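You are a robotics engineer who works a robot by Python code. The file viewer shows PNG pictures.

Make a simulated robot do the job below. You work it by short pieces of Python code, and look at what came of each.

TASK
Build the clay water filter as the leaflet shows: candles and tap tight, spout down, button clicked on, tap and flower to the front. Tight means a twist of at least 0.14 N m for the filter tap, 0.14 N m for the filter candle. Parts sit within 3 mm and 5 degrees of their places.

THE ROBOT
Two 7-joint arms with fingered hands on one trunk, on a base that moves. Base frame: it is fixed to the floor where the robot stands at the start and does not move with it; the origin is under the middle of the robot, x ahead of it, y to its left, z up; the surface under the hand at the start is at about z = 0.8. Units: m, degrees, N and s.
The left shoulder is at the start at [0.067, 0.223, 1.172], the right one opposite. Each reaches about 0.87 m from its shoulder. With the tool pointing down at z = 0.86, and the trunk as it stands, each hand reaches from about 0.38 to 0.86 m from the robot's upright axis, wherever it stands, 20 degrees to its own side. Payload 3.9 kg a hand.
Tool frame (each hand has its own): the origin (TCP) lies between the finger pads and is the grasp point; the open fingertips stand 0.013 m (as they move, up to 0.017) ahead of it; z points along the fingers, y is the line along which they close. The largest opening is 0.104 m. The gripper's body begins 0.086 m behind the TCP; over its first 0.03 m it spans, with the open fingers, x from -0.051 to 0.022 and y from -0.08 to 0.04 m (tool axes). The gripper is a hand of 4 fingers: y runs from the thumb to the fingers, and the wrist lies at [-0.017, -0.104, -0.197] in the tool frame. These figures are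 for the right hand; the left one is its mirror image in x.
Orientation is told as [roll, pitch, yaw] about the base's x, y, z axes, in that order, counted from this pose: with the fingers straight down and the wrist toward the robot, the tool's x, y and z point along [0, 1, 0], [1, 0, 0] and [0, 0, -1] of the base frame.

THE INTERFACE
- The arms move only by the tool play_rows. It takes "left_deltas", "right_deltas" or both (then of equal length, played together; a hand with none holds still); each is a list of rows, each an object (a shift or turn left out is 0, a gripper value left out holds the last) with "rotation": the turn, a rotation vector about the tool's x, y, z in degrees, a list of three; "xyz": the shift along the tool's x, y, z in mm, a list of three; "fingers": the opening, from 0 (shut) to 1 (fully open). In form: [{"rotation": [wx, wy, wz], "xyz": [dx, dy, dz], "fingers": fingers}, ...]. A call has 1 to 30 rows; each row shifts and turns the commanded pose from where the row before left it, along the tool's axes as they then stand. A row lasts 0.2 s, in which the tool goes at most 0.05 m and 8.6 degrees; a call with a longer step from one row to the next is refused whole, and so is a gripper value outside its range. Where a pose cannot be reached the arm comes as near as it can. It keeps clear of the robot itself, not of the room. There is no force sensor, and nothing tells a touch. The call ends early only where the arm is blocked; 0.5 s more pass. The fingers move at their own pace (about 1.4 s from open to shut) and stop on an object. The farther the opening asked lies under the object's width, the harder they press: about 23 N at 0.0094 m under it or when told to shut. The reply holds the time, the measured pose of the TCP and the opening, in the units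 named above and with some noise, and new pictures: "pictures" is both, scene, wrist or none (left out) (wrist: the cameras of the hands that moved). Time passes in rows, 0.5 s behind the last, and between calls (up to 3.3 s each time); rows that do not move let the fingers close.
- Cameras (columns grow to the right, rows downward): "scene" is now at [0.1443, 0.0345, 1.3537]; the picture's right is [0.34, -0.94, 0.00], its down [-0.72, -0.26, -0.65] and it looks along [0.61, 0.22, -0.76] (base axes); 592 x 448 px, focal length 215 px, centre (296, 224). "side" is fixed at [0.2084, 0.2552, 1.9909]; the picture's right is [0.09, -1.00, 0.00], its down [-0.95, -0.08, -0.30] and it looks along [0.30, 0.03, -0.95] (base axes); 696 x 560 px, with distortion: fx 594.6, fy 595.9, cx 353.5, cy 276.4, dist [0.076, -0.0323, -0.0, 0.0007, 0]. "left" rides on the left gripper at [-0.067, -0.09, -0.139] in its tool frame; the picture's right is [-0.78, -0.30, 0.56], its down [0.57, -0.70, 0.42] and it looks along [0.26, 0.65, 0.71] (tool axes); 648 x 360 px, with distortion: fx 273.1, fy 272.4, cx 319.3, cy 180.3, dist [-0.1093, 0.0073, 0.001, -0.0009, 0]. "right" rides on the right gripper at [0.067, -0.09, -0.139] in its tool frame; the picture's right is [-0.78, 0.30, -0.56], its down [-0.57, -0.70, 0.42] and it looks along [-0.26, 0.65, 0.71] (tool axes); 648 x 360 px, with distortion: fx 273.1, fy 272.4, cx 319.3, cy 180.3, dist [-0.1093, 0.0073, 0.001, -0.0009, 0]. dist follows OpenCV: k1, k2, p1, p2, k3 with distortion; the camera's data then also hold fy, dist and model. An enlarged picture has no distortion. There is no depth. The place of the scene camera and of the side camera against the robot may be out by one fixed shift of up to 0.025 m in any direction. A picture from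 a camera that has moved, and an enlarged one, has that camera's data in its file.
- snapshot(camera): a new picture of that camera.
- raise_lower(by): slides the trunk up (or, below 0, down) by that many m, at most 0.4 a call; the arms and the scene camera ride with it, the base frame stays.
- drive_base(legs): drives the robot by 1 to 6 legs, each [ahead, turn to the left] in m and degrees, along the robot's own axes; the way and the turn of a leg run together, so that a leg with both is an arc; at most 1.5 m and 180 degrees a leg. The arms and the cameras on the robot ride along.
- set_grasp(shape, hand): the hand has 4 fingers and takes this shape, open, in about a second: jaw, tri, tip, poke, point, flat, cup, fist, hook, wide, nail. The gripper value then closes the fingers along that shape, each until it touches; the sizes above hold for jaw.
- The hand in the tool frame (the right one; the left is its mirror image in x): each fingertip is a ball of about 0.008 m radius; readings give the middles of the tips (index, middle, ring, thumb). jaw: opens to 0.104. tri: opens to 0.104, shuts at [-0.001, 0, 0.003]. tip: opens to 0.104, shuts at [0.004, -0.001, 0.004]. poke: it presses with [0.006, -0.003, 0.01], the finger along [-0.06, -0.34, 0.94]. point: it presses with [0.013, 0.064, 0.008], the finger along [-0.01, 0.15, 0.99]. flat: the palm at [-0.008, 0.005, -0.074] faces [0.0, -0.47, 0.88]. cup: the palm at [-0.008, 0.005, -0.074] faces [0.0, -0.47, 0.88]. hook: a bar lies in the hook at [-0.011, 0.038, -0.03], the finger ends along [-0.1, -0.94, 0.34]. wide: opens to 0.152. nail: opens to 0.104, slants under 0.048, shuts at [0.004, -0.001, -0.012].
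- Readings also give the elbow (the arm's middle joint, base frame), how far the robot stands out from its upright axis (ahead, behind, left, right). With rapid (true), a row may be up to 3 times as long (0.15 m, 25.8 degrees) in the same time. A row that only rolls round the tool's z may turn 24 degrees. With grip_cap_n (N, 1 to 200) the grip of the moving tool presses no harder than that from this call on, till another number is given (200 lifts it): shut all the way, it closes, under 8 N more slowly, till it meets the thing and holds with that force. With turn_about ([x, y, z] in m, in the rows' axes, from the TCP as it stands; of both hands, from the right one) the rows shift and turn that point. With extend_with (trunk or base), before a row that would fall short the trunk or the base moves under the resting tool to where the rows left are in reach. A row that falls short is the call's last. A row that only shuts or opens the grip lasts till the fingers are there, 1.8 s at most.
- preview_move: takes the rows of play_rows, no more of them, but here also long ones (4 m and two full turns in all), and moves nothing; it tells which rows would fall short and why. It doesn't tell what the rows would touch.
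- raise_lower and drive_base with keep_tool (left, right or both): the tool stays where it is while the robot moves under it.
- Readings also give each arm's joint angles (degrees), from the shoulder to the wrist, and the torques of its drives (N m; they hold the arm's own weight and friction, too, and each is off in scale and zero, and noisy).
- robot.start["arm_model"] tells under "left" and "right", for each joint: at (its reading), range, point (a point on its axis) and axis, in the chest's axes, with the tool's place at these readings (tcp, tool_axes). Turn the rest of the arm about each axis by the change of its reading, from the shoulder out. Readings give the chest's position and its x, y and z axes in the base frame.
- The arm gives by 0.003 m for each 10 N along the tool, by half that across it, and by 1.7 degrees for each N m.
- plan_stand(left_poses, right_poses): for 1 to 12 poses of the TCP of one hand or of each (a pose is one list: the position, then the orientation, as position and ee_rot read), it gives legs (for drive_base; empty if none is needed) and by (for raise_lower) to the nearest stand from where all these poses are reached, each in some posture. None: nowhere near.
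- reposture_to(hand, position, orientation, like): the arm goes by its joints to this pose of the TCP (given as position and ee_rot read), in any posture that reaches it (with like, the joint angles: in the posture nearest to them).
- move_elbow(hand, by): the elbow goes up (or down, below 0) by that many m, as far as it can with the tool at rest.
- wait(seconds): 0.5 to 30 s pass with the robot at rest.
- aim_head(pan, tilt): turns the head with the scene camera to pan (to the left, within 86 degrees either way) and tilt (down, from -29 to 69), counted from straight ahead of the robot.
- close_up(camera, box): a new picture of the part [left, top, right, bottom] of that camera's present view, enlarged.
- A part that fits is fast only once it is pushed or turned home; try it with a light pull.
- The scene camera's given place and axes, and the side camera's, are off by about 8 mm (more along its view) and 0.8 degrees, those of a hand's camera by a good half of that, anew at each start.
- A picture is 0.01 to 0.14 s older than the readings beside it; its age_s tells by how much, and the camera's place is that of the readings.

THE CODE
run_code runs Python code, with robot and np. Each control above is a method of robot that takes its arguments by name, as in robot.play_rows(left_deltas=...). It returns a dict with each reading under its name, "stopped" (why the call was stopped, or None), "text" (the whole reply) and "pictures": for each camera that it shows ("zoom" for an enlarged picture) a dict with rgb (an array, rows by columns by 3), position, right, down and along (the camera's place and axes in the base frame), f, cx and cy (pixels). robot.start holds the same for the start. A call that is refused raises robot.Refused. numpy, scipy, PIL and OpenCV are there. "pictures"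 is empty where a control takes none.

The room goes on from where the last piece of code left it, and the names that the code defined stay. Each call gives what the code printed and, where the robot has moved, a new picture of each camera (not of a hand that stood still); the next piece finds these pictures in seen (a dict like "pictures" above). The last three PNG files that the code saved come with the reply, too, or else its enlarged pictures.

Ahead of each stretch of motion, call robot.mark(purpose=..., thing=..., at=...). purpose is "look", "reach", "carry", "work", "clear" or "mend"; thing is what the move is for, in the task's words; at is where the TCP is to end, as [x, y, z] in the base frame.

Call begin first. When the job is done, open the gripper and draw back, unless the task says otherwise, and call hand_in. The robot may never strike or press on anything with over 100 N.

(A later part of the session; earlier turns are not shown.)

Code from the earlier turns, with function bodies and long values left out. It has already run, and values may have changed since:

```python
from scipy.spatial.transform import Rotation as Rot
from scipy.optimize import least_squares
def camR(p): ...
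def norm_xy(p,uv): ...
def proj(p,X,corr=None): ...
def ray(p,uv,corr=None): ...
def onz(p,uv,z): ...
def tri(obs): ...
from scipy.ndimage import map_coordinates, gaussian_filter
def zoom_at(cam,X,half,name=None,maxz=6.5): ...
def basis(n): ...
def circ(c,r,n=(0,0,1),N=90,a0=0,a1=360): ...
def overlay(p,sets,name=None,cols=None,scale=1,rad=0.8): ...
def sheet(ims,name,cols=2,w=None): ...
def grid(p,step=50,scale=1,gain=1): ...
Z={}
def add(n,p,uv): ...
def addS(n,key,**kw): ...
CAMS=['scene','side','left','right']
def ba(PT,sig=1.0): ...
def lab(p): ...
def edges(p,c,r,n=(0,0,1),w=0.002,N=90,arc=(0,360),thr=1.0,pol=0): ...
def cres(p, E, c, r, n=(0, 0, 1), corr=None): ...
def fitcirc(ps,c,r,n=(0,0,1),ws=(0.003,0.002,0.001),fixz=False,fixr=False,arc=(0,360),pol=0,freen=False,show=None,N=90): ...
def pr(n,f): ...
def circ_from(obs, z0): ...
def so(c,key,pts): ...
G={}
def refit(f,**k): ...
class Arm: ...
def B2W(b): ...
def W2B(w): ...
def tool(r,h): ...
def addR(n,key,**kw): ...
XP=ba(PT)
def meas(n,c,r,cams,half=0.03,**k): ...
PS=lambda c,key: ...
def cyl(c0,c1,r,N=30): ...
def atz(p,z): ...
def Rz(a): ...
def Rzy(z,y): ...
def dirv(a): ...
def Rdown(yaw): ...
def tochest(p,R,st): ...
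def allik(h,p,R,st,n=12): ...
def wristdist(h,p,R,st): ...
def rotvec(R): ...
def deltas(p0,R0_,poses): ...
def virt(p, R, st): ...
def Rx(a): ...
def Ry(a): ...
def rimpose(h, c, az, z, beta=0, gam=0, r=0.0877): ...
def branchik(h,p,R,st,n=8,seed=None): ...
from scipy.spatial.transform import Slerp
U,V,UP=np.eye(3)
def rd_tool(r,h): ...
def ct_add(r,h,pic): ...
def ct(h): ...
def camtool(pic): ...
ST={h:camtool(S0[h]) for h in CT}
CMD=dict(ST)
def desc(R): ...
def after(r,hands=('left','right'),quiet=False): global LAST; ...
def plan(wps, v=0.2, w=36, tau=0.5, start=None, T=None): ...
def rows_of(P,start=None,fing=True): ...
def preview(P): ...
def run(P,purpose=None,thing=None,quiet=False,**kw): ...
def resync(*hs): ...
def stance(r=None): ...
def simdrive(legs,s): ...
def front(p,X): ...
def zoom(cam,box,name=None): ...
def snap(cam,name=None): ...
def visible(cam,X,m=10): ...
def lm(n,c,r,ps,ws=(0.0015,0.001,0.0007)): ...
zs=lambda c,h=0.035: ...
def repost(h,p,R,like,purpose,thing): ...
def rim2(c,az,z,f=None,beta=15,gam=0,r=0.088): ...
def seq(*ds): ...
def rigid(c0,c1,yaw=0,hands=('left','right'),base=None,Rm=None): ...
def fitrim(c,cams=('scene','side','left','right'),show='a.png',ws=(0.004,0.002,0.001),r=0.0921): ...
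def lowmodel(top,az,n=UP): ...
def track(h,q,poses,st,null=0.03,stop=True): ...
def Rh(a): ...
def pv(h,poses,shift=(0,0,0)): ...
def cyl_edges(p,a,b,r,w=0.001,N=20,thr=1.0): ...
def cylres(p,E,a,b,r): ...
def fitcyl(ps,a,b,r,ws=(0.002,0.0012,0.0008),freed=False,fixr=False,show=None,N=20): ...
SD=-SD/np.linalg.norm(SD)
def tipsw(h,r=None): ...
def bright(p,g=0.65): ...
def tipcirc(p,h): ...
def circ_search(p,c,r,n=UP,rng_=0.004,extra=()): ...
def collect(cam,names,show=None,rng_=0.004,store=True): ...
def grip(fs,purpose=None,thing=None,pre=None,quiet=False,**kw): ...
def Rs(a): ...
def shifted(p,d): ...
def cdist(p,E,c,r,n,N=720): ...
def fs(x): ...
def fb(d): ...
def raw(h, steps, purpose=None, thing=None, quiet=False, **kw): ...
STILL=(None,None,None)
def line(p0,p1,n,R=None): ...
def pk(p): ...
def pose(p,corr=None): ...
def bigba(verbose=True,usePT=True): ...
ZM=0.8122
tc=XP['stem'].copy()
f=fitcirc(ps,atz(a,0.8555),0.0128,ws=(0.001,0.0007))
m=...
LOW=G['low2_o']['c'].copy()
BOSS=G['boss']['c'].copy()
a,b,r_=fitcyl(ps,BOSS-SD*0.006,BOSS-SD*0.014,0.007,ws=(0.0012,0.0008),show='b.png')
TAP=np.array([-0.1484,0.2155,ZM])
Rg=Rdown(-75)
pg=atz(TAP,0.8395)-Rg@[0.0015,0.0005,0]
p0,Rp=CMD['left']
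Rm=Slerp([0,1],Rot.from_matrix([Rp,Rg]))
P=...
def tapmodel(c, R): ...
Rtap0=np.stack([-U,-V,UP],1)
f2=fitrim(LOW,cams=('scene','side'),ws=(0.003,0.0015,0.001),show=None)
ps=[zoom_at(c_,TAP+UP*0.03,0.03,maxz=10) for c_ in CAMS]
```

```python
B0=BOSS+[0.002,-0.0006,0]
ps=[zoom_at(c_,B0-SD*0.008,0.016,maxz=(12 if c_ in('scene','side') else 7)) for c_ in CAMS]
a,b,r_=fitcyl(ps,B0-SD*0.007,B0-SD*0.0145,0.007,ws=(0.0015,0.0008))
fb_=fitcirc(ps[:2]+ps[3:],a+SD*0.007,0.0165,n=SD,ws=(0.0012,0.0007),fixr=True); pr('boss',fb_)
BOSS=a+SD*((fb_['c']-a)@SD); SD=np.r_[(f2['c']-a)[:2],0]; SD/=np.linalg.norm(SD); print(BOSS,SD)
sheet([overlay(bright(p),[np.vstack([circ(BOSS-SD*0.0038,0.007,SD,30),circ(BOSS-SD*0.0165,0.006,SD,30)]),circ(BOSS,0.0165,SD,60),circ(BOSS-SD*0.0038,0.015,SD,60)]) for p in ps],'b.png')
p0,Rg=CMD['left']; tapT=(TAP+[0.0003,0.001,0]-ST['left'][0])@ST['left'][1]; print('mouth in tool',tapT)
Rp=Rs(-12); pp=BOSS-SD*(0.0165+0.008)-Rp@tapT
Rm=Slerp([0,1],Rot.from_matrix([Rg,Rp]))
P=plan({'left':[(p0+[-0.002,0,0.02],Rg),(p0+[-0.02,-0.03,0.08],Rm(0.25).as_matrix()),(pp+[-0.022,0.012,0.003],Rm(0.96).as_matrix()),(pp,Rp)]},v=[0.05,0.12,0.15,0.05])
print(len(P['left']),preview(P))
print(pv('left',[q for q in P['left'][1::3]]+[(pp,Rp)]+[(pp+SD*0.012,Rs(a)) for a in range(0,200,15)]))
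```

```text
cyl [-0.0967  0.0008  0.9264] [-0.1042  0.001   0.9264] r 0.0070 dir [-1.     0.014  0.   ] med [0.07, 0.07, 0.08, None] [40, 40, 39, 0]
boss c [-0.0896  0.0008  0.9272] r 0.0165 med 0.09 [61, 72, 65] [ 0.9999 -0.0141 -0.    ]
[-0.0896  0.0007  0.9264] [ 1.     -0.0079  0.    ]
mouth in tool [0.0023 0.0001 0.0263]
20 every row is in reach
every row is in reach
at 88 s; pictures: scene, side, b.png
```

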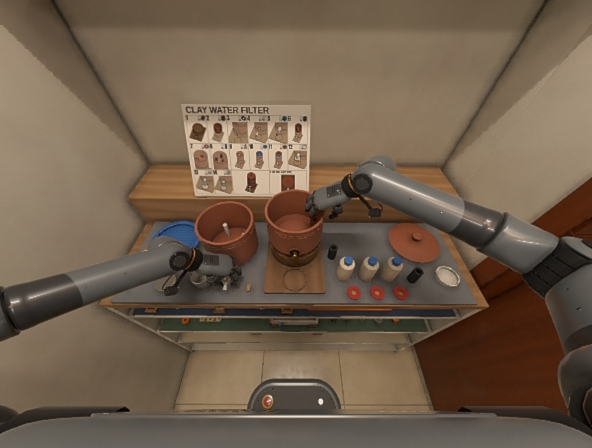

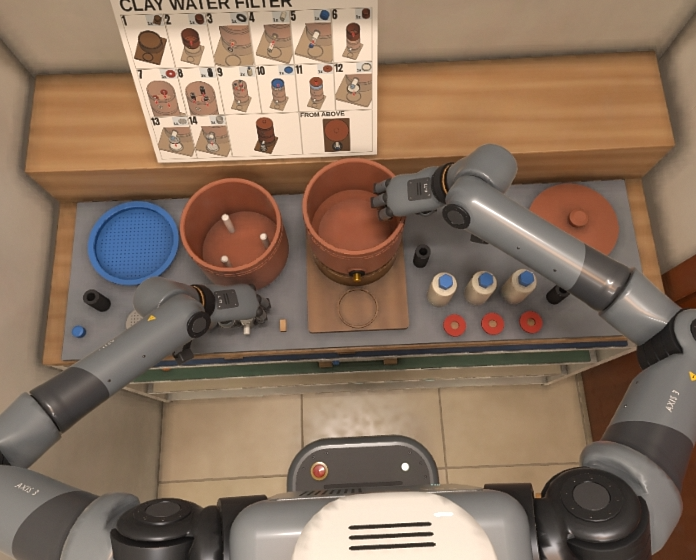

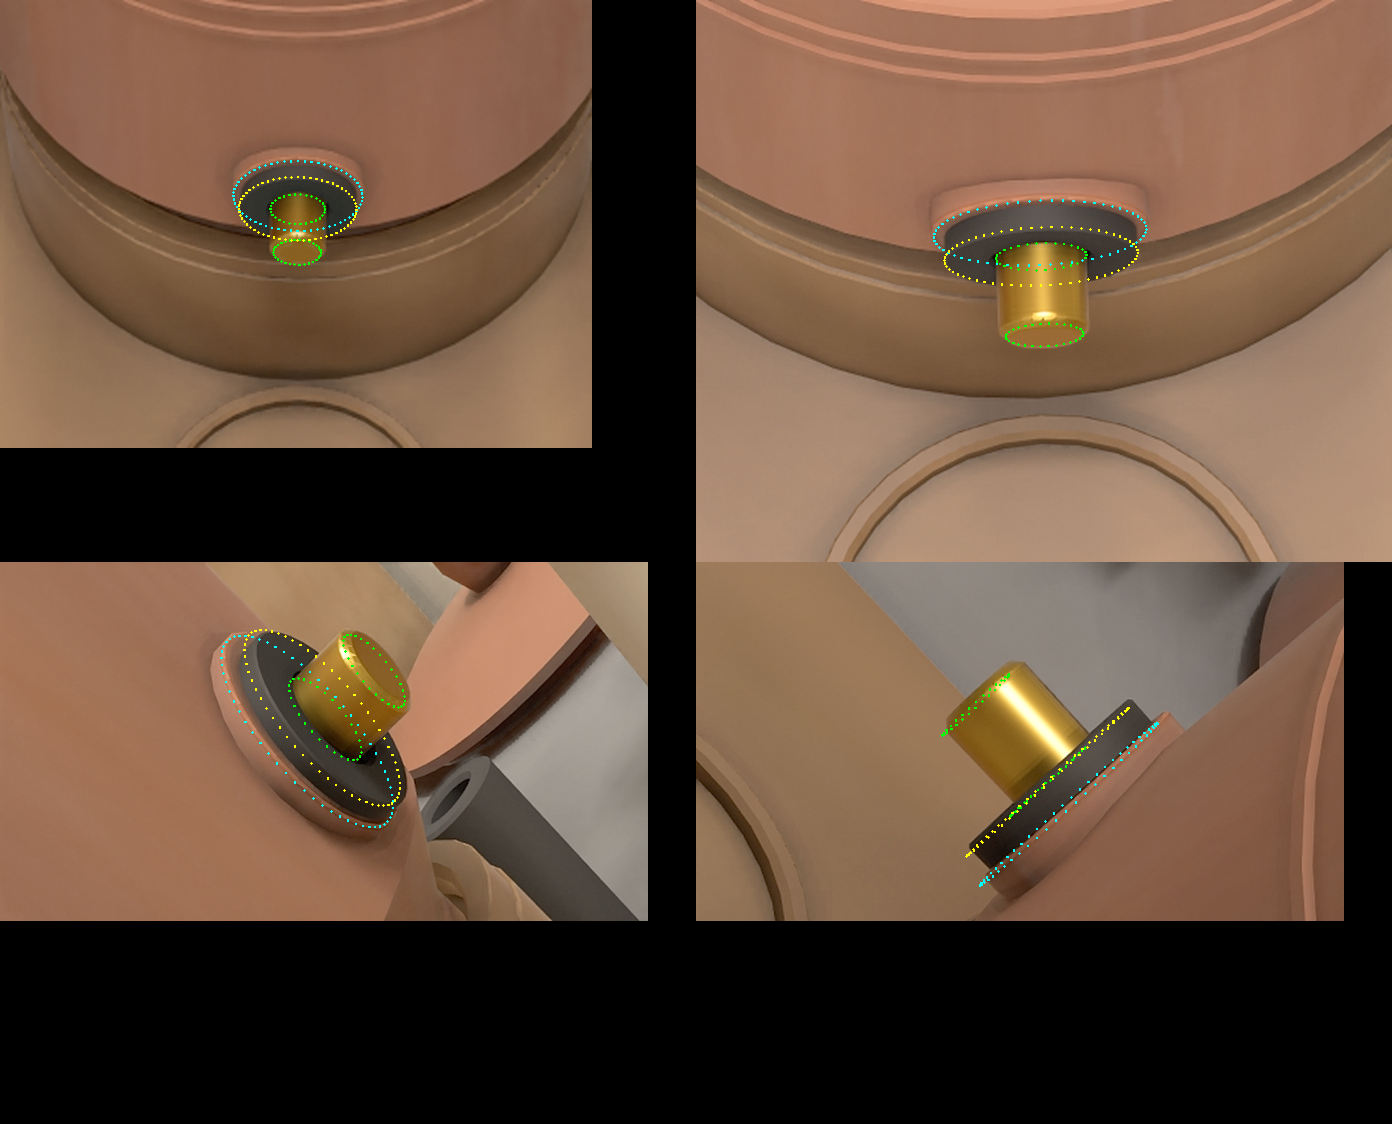

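```python
r=run(P,'carry','tap',grip_cap_n=18)
print(np.round(np.array(r['left_fingertips'])*1000,1).tolist())
RtapT=Rg.T@Rtap0
def tap_now(): p,R=ST['left']; return p+R@tapT,R@RtapT
c,Rt=tap_now()
PS_=[zoom_at(c_,c-SD*0.008,0.028,maxz=(10 if c_ in('scene','side') else 7)) for c_ in CAMS]
stubm=lambda: [np.vstack([circ(BOSS-SD*0.0038,0.007,SD,30),circ(BOSS-SD*0.0165,0.006,SD,30),circ(BOSS,0.0165,SD,60)])]
sheet([overlay(bright(p,0.8),tapmodel(c,Rt)+stubm()) for p in PS_],'a.png')
```

```text
t 92.9 stopped None chest z 1.3019
   left joints allow a turn about the tool's z of [220.0, -50.0]
  left [-0.1383  0.0003  0.9237] z [ 1.    -0.003 -0.002] y [-0.002 -0.977  0.211] open 0.0158 | err mm [ 2.2 -0.5 -0.5] deg [-0.19  0.11  0.31]
     q [-29.8, 3.1, -35.3, 97.3, -30.3, 27.1, -63.3] elbow [-0.641  0.216  1.04 ] tau [1.62, -3.3, -2.8, 8.49, -0.35, 0.97, 0.19]
[[-7.5, 14.3, 3.7], [10.4, 13.5, 3.8], [30.3, -5.6, -64.2], [0.1, -19.0, 2.8]]
at 93 s; pictures: scene, left, side, a.png
```

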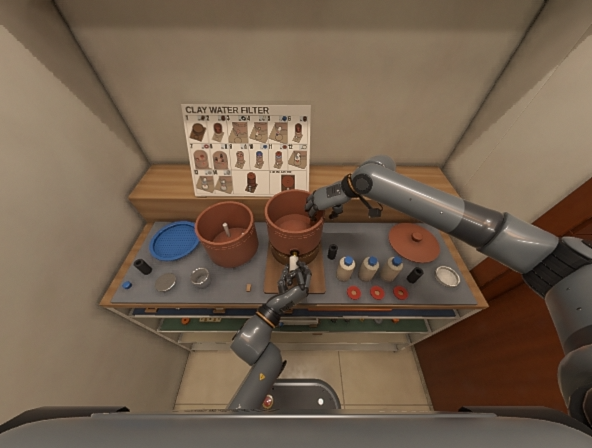

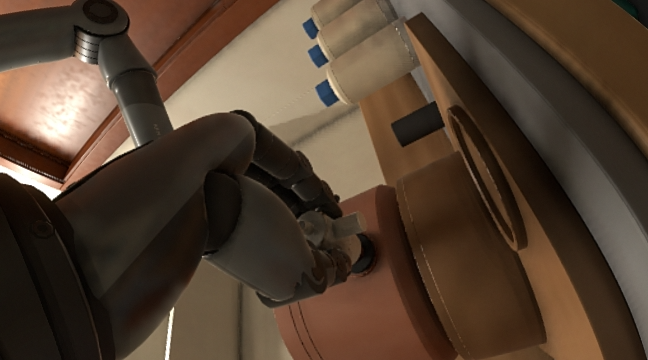

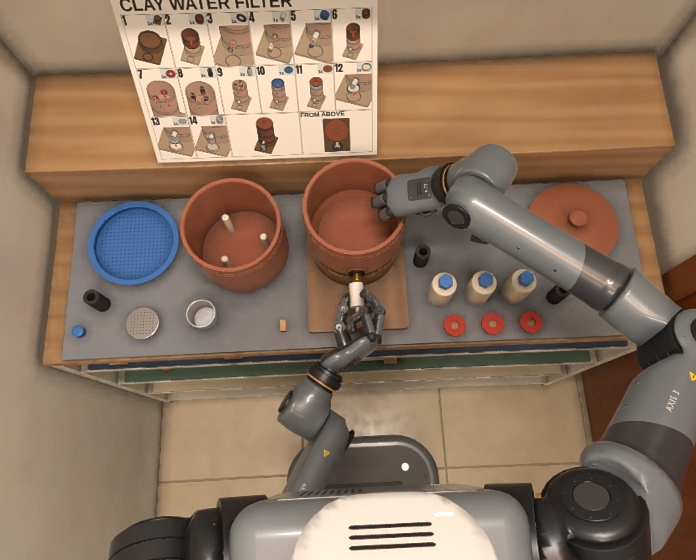

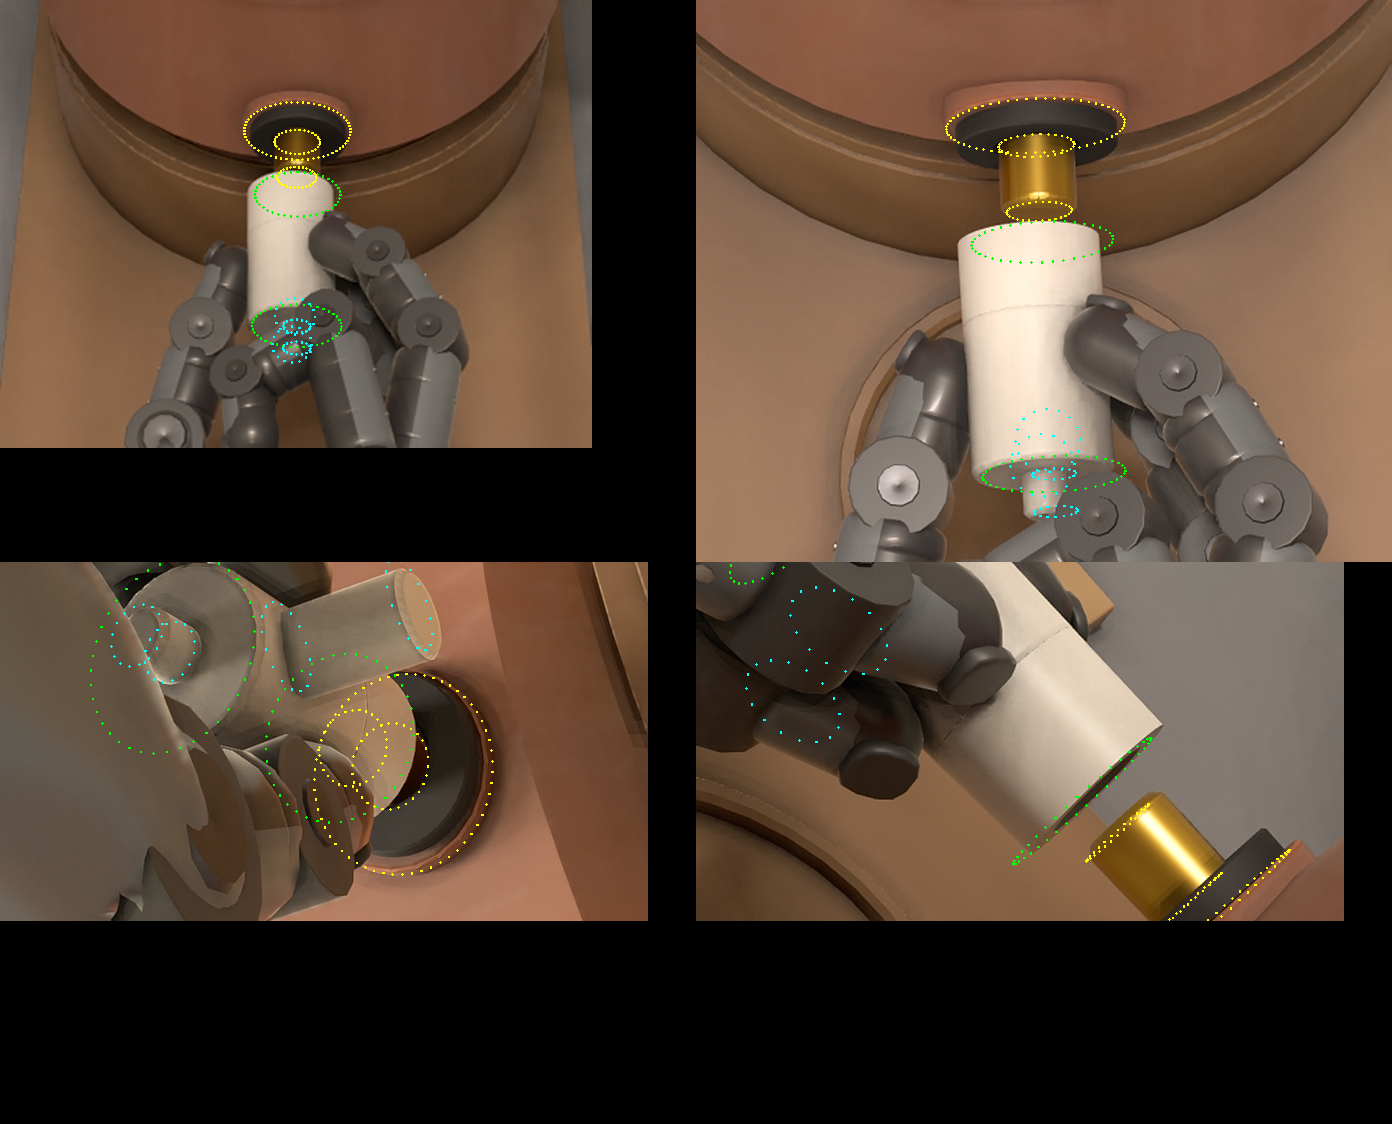

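```python
def align(p,circles=(),cyls=(),rng_px=14,ws=(0.0008,0.0005)):
    # shift a picture so that known circles (c,r,n) and cylinders (a,b,r) fall on its edges
    L=lab(p); gx,gy=np.gradient(L,axis=1),np.gradient(L,axis=0); uv=[];nn=[]; R,t=pose(p)
    for c,r,n in circles:
        q=proj(p,circ(c,r,n,100)); tg=np.roll(q,-1,0)-np.roll(q,1,0); uv.append(q); nn.append(np.c_[tg[:,1],-tg[:,0]])
    for a,b,r in cyls:
        d=(b-a)/np.linalg.norm(b-a); o=t-a; o-=d*(o@d); D=np.linalg.norm(o); o/=D; s=np.cross(d,o)
        for sg in (1,-1):
            nr=o*r/D+sg*s*np.sqrt(1-(r/D)**2); q=proj(p,np.linspace(a,b,25)+r*nr); tg=np.tile(q[-1]-q[0],(25,1)); uv.append(q); nn.append(np.c_[tg[:,1],-tg[:,0]])
    uv=np.vstack(uv); nn=np.vstack(nn); nn/=np.linalg.norm(nn,axis=1,keepdims=True); H,W=L.shape[:2]
    ok=(uv[:,0]>0)&(uv[:,0]<W)&(uv[:,1]>0)&(uv[:,1]<H); uv=uv[ok]; nn=nn[ok]
    s=np.arange(-rng_px,rng_px+.1,1.); DX,DY=np.meshgrid(s,s); X=np.clip(np.round(uv[None,None,:,0]+DX[...,None]).astype(int),0,W-1); Y=np.clip(np.round(uv[None,None,:,1]+DY[...,None]).astype(int),0,H-1)
    m=np.linalg.norm((gx[Y,X]*nn[:,0:1]+gy[Y,X]*nn[:,1:2])*[1,1.5,1.5],axis=-1); sc=gaussian_filter(np.tanh(m/5).mean(-1),0.7); i=np.unravel_index(sc.argmax(),sc.shape); d=np.array([DX[i],DY[i]])
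    c0=circles[0][0] if circles else cyls[0][0]; k=((c0-t)@R[:,2])/p['f']*1000
    print(p['cam'],'aligned by px',d,'mm',(d*k).round(2)); return shifted(p,d)
BOSS[2]=0.9270
def stubref(full=True):
    cs=[(BOSS,0.0165,SD),(BOSS-SD*0.0039-UP*0.0004,0.015,SD)]
    return dict(circles=cs+([(BOSS-SD*0.0168,0.006,SD)] if full else []),cyls=[(BOSS-SD*0.005,BOSS-SD*0.015,0.007)] if full else [])
PA=[align(p,**stubref()) for p in PS_]
c,Rt=tap_now(); c=c+[0,0.002,0]
a,b,r_=fitcyl(PA,c+Rt[:,2]*0.002,c+Rt[:,2]*0.041,0.013,ws=(0.002,0.0012,0.0007),freed=True,fixr=True,N=40)
ax=(b-a)/np.linalg.norm(b-a)
fm=fitcirc([PA[0],PA[1],PA[3]],a-ax*0.002,0.0128,n=ax,ws=(0.0012,0.0007),fixr=True); mouth=a+ax*((fm['c']-a)@ax)
e=mouth-BOSS; print('mouth',mouth,'off axis mm',(e-SD*(e@SD))*1000,'before boss',-(e@SD),'tilt deg',np.degrees(np.cross(-ax,SD)))
sp=Rt[:,0]-ax*(Rt[:,0]@ax); sp/=np.linalg.norm(sp); Rt=np.stack([sp,np.cross(ax,sp),ax],1)
sheet([overlay(bright(p,0.8),tapmodel(mouth,Rt)+stubm()) for p in PA],'a.png')
```

```text
scene aligned by px [0. 1.] mm [0.   0.31]
side aligned by px [0. 1.] mm [0.   0.18]
left aligned by px [-7. -5.] mm [-1.17 -0.84]
right aligned by px [  2. -10.] mm [ 0.29 -1.45]
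cyl [-0.1139  0.0031  0.9256] [-0.1529  0.0024  0.9243] r 0.0130 dir [-0.999 -0.018 -0.031] med [0.21, 0.14, 0.14, 0.08] [53, 65, 34, 47]
mouth [-0.1113  0.0031  0.9256] off axis mm [ 0.0176  2.2281 -1.3528] before boss 0.021661626933543947 tilt deg [ 0.0142  1.8016 -1.5043]
at 93 s; pictures: a.png
```

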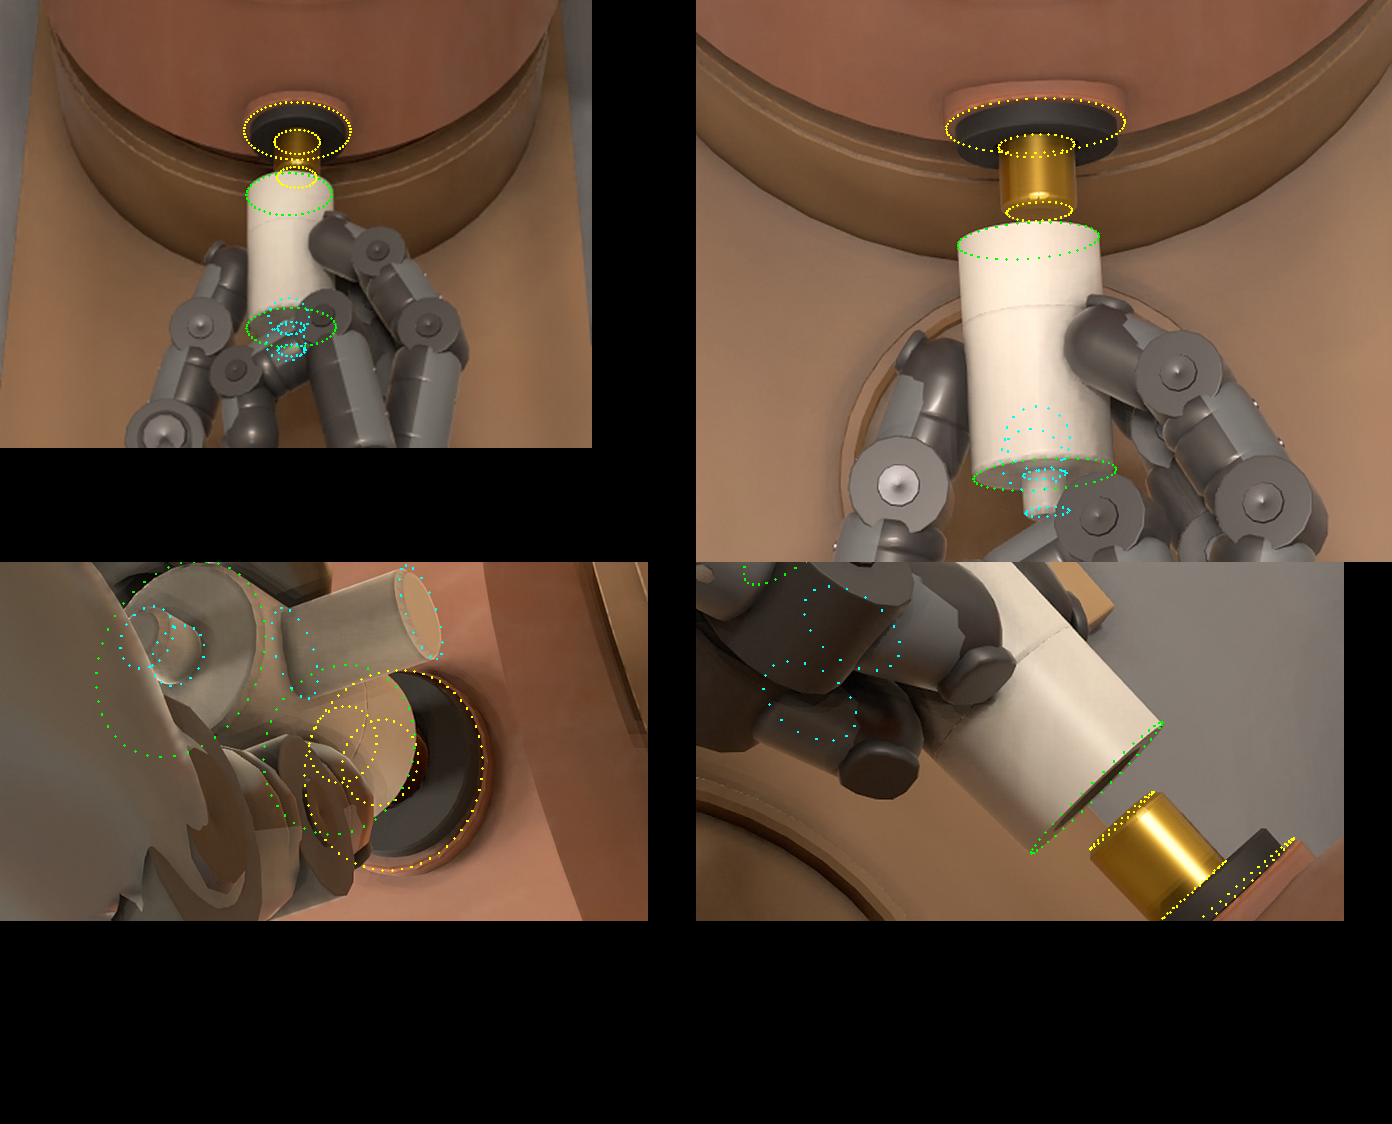

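```python
for nm,ps in [('no left',[PA[0],PA[1],PA[3]]),('left (0,-3)',[PA[0],PA[1],shifted(PS_[2],(0,-3)),PA[3]])]:
    a,b,r_=fitcyl(ps,mouth+ax*0.002,mouth+ax*0.041,0.013,ws=(0.0012,0.0007),freed=True,fixr=True,N=40); ax2=(b-a)/np.linalg.norm(b-a); m2=a-ax2*0.002
    e=m2-BOSS; print(nm,'off axis mm',(e-SD*(e@SD))*1000,'tilt deg',np.degrees(np.cross(-ax2,SD)))
pL=zoom_at('left',BOSS-SD*0.008,0.015); pR=zoom_at('right',BOSS-SD*0.015,0.018); pR=align(pR,**stubref())
sheet([overlay(bright(q,0.6),tapmodel(m2,Rt)+stubm()+[circ(BOSS-SD*0.0039-UP*0.0004,0.015,SD,60)],scale=1.6) for q in (pL,pR)],'a.png',cols=1)
```

```text
cyl [-0.1133  0.0031  0.9254] [-0.1523  0.0023  0.925 ] r 0.0130 dir [-1.    -0.019 -0.01 ] med [0.14, 0.16, 0.04] [57, 63, 45]
no left off axis mm [ 0.0174  2.2042 -1.5526] tilt deg [ 0.0046  0.5833 -1.5615]
cyl [-0.1133  0.0031  0.9255] [-0.1523  0.0023  0.9248] r 0.0130 dir [-1.    -0.02  -0.017] med [0.14, 0.16, 0.21, 0.05] [56, 63, 40, 45]
left (0,-3) off axis mm [ 0.0175  2.2174 -1.4857] tilt deg [ 0.0075  0.9464 -1.5815]
right aligned by px [  2. -10.] mm [ 0.3  -1.48]
at 93 s; pictures: a.png
```

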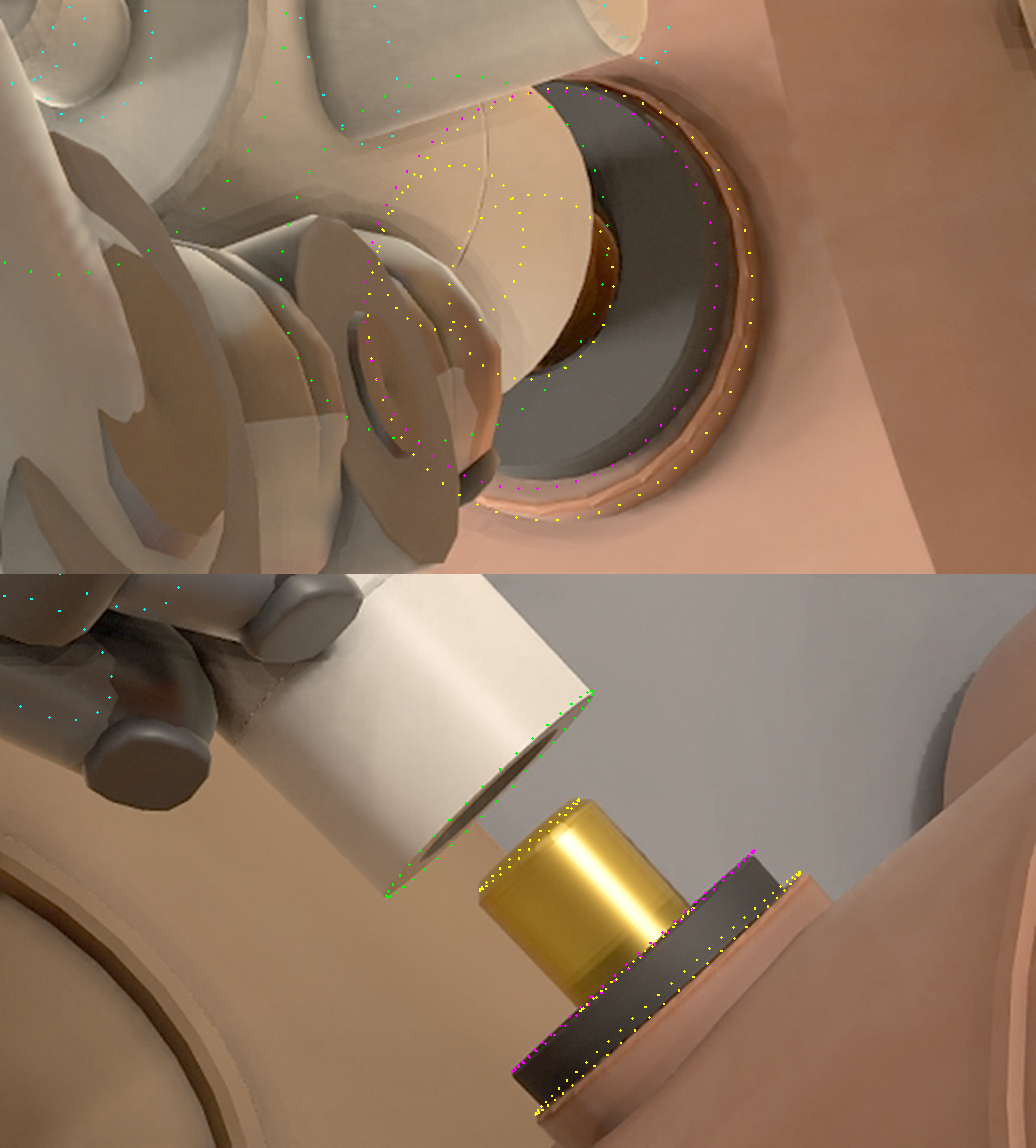

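```python
def cyl_off(p,a,b,r,ws=(0.002,0.001,0.0006),freed=False,N=30):
    # shift (mm) of a cylinder across the view, at a and b
    R,t=pose(p); d=(b-a)/np.linalg.norm(b-a); s=np.cross(d,t-a); s/=np.linalg.norm(s); x=np.zeros(2)
    for w in ws:
        E=cyl_edges(p,a+s*x[0],b+s*x[1],r,w,N)
        if len(E)<6: return None
        un=lambda y: (y if freed else np.array([y[0],y[0]]))
        o=least_squares(lambda y: np.r_[cylres(p,E,a+s*un(y)[0],b+s*un(y)[1],r),y*10],x,loss='cauchy',f_scale=0.15,x_scale=0.001); x=un(o.x)
    res=cylres(p,E,a+s*x[0],b+s*x[1],r); return s,x*1000,E[np.abs(res)<0.3]
ims=[];A_=[];b_=[]
for p in [PS_[0],PS_[1],shifted(PS_[3],(2,-10))]:
    s1,x1,E1=cyl_off(p,BOSS-SD*0.006,BOSS-SD*0.014,0.007); s2,x2,E2=cyl_off(p,m2+ax2*0.002,m2+ax2*(0.040 if p['cam']!='right' else 0.025),0.013,freed=True)
    e=(m2-BOSS)*1000; rel=e@s1+x2[0]-x1[0]; print(p['cam'],s1,'stub',x1[0].round(2),len(E1),'tap',x2.round(2),len(E2),'rel',rel.round(2)); A_.append(s1[1:]); b_.append(rel)
    ims.append(overlay(bright(p,0.8),[E1,E2]))
off=np.linalg.lstsq(np.array(A_),np.array(b_),rcond=None)[0]; print('tap off the axis (v,z) mm',off)
sheet(ims,'a.png')
```

```text
scene [0.0079 1.     0.005 ] stub 0.09 60 tap [-0.15 -0.16] 39 rel 1.97
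side [ 0.0079  0.9998 -0.017 ] stub 0.11 60 tap [0.16 0.14] 41 rel 2.3
right [0.0056 0.7083 0.7059] stub 0.03 60 tap [-0.06  0.1 ] 51 rel 0.43
tap off the axis (v,z) mm [ 2.1252 -1.5277]
at 93 s; pictures: a.png
```

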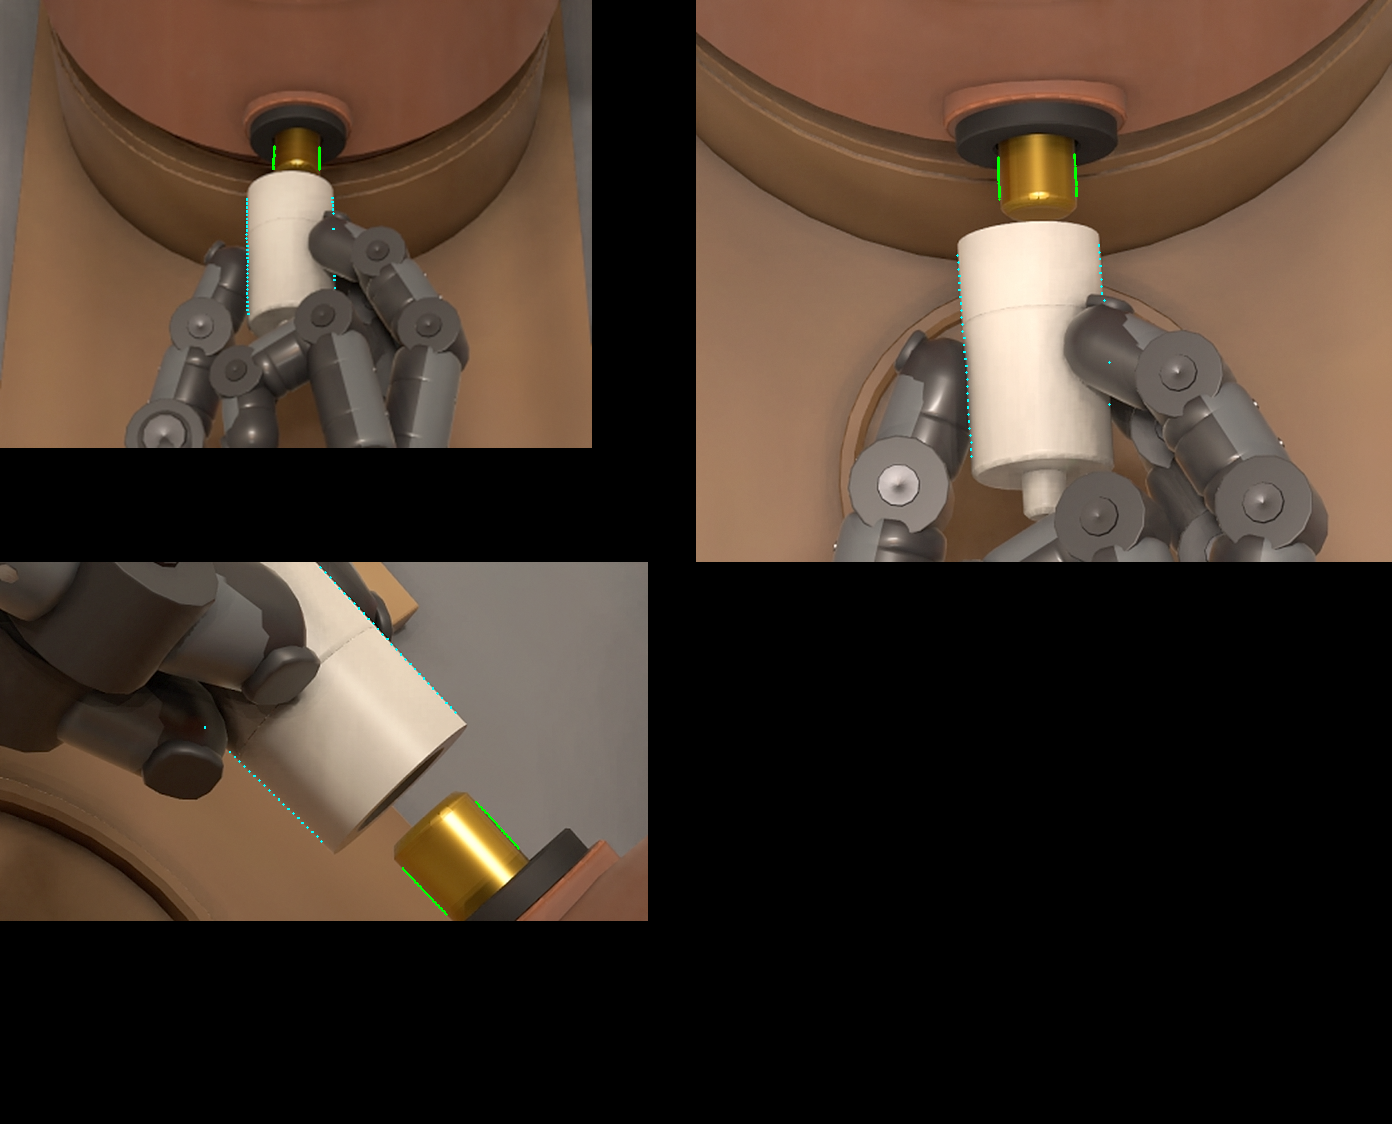

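```python
p0,R0c=CMD['left']
mouth_c=BOSS-SD*0.0232+np.array([0,0.0021,-0.0015])      # where the mouth is when the arm is at its commanded pose
tapT=(mouth_c-p0)@R0c; axT=-ax2@R0c
Rfix=Rot.from_rotvec(np.cross(-ax2,SD)).as_matrix(); Rbase=Rfix@R0c; A0=-12
def rollR(a): return Rot.from_rotvec(SD*np.radians(a-A0)).as_matrix()@Rbase
def tap_pose(d,a): R=rollR(a); return BOSS-SD*d-R@tapT,R
P=plan({'left':[tap_pose(0.0195,A0),tap_pose(0.014,A0)]},v=[0.012,0.008],tau=0.3)
r=run(P,'carry','tap')
def tap_look(d0,show='a.png'):
    ps=[zoom_at(c_,BOSS-SD*(d0+0.008),0.028,maxz=(10 if c_ in('scene','side') else 7)) for c_ in CAMS]
    pR=ps[3]; ps[3]=align(pR,circles=stubref(False)['circles'])
    sheet([overlay(bright(p,0.8),[circ(BOSS,0.0165,SD,60),circ(BOSS-SD*d0,0.013,SD,60),circ(BOSS-SD*(d0+0.044),0.013,SD,40)]) for p in ps],show); return ps
ps=tap_look(0.014)
```

```text
t 94.4 stopped None chest z 1.3019
   left joints allow a turn about the tool's z of [220.0, -50.0]
  left [-0.1315  0.0003  0.926 ] z [ 0.999 -0.029 -0.018] y [-0.024 -0.978  0.209] open 0.0158 | err mm [-0.1  1.  -0.2] deg [-0.07  0.11  0.38]
     q [-27.4, 5.0, -35.7, 97.5, -30.2, 25.3, -60.4] elbow [-0.632  0.226  1.035] tau [1.8, -3.0, -2.22, 8.67, -0.36, 1.04, 0.13]
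right aligned by px [-2. -7.] mm [-0.28 -0.97]
at 94 s; pictures: scene, left, side, a.png
```

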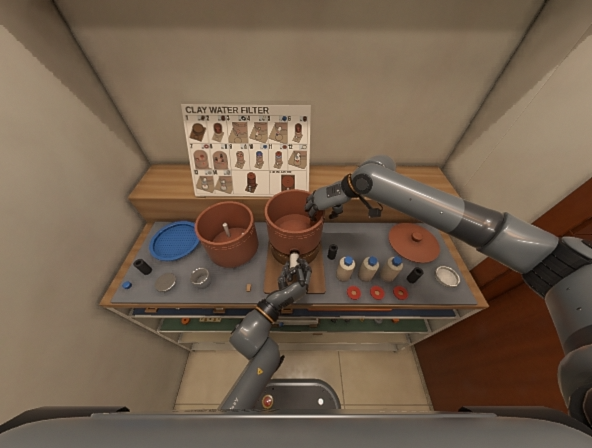

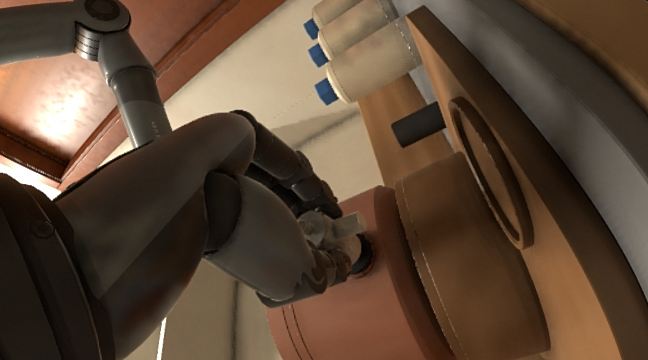

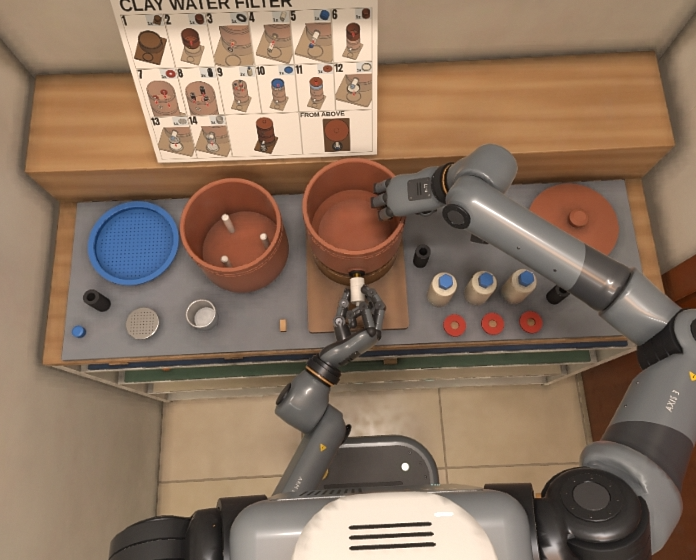

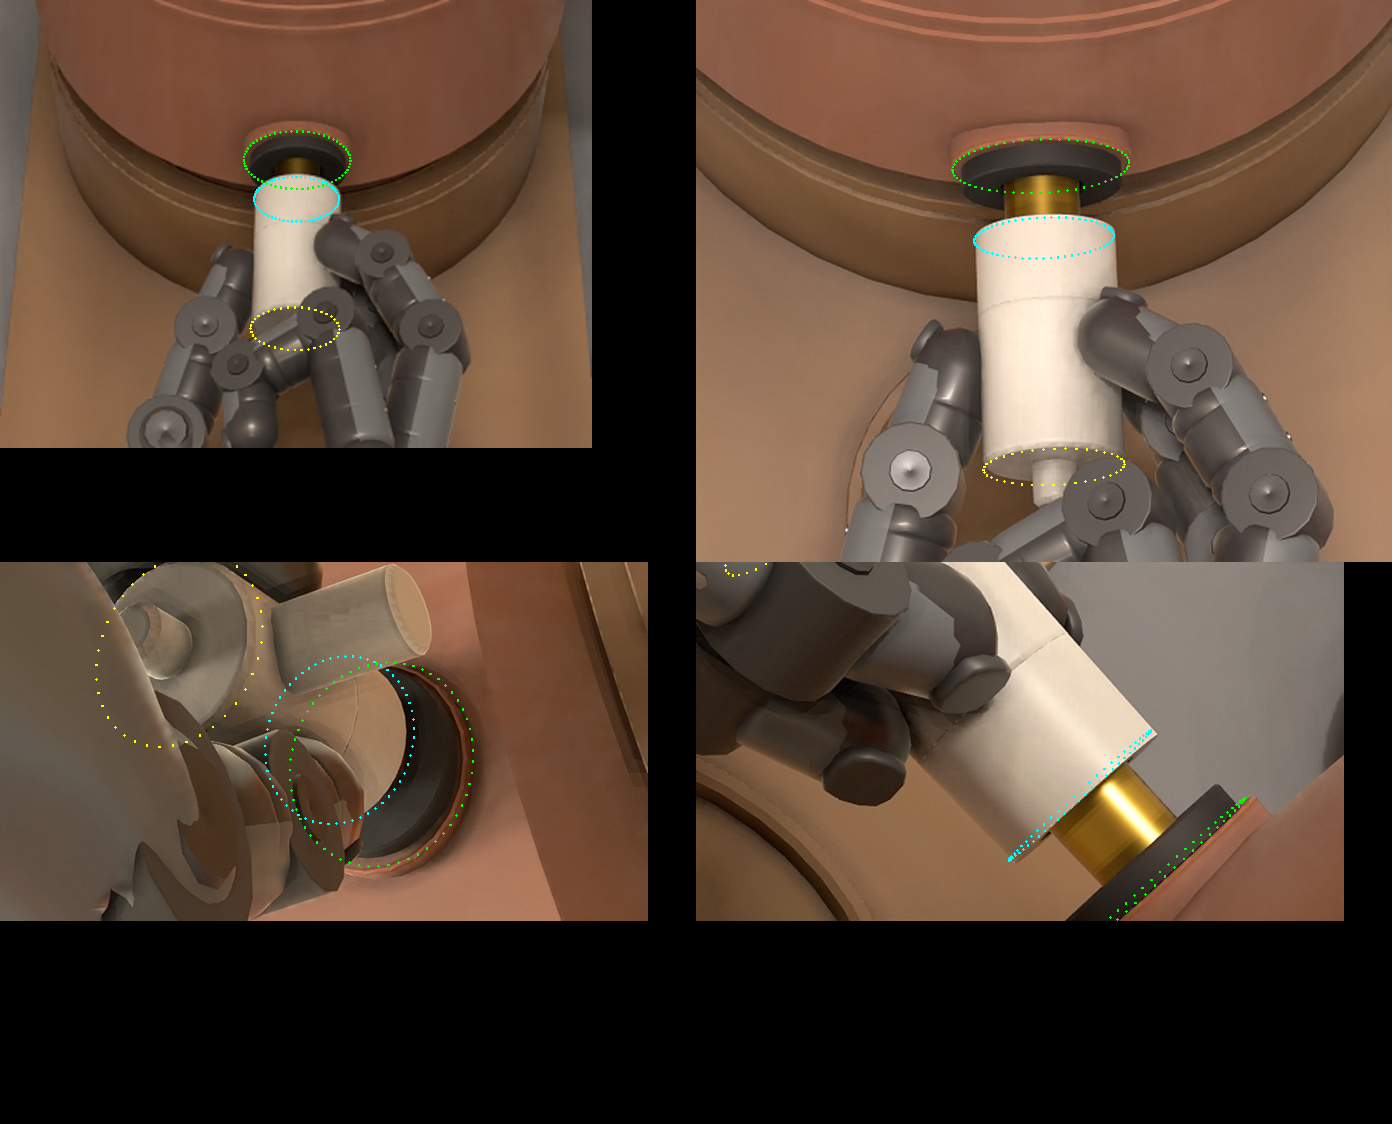

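```python
def axial(p,c0,d,r,lo,hi,arc=50):
    # where along d (from c0) the near arc of a circle of radius r has its strongest edge
    R,t=pose(p); o=t-c0; o-=d*(o@d); o/=np.linalg.norm(o); s=np.cross(d,o); an=np.radians(np.linspace(-arc,arc,31)); ring=r*(np.outer(np.cos(an),o)+np.outer(np.sin(an),s))
    ds=np.arange(lo,hi,0.00005); L=lab(p); val=[]
    for x in ds:
        q=proj(p,c0+d*x+ring); val.append(np.stack([map_coordinates(L[...,j],[q[:,1],q[:,0]],order=1) for j in range(3)],1))
    g=np.linalg.norm(np.gradient(np.array(val),axis=0),axis=2); m=gaussian_filter(np.median(g,axis=1),2); return ds[m.argmax()]
def tap_depth(ps,d0):
    out=[]
    for p in (ps[1],ps[3]):
        m=axial(p,BOSS,-SD,0.013,max(d0-0.004,0.0025),d0+0.005,arc=25); s=axial(p,BOSS,-SD,0.015,-0.0015,0.0015,arc=40); out.append((round(m*1000,2),round(s*1000,2)))
    print('mouth before boss, boss (side, right) mm',out); return out
tap_depth(ps,0.014)
P=plan({'left':[tap_pose(0.0105,A0)]},v=0.008,tau=0.2)
r=run(P,'work','tap')
ps=tap_look(0.0105); tap_depth(ps,0.0115)
```

```text
mouth before boss, boss (side, right) mm [(np.float64(13.3), np.float64(-0.6)), (np.float64(13.25), np.float64(-0.25))]
t 95.5 stopped None chest z 1.3019
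   left joints allow a turn about the tool's z of [220.0, -50.0]
  left [-0.1257 -0.0005  0.9253] z [ 0.999 -0.031 -0.018] y [-0.026 -0.977  0.21 ] open 0.0159 | err mm [ 2.2  0.2 -0.9] deg [-0.11  0.1   0.28]
     q [-26.6, 4.9, -35.5, 97.1, -30.1, 25.0, -60.2] elbow [-0.627  0.222  1.03 ] tau [1.79, -3.0, -2.61, 9.0, -0.43, 1.16, 0.12]
right aligned by px [-1. -9.] mm [-0.14 -1.24]
mouth before boss, boss (side, right) mm [(np.float64(8.7), np.float64(-0.45)), (np.float64(8.6), np.float64(-0.2))]
at 95 s; pictures: scene, left, side, a.png
```

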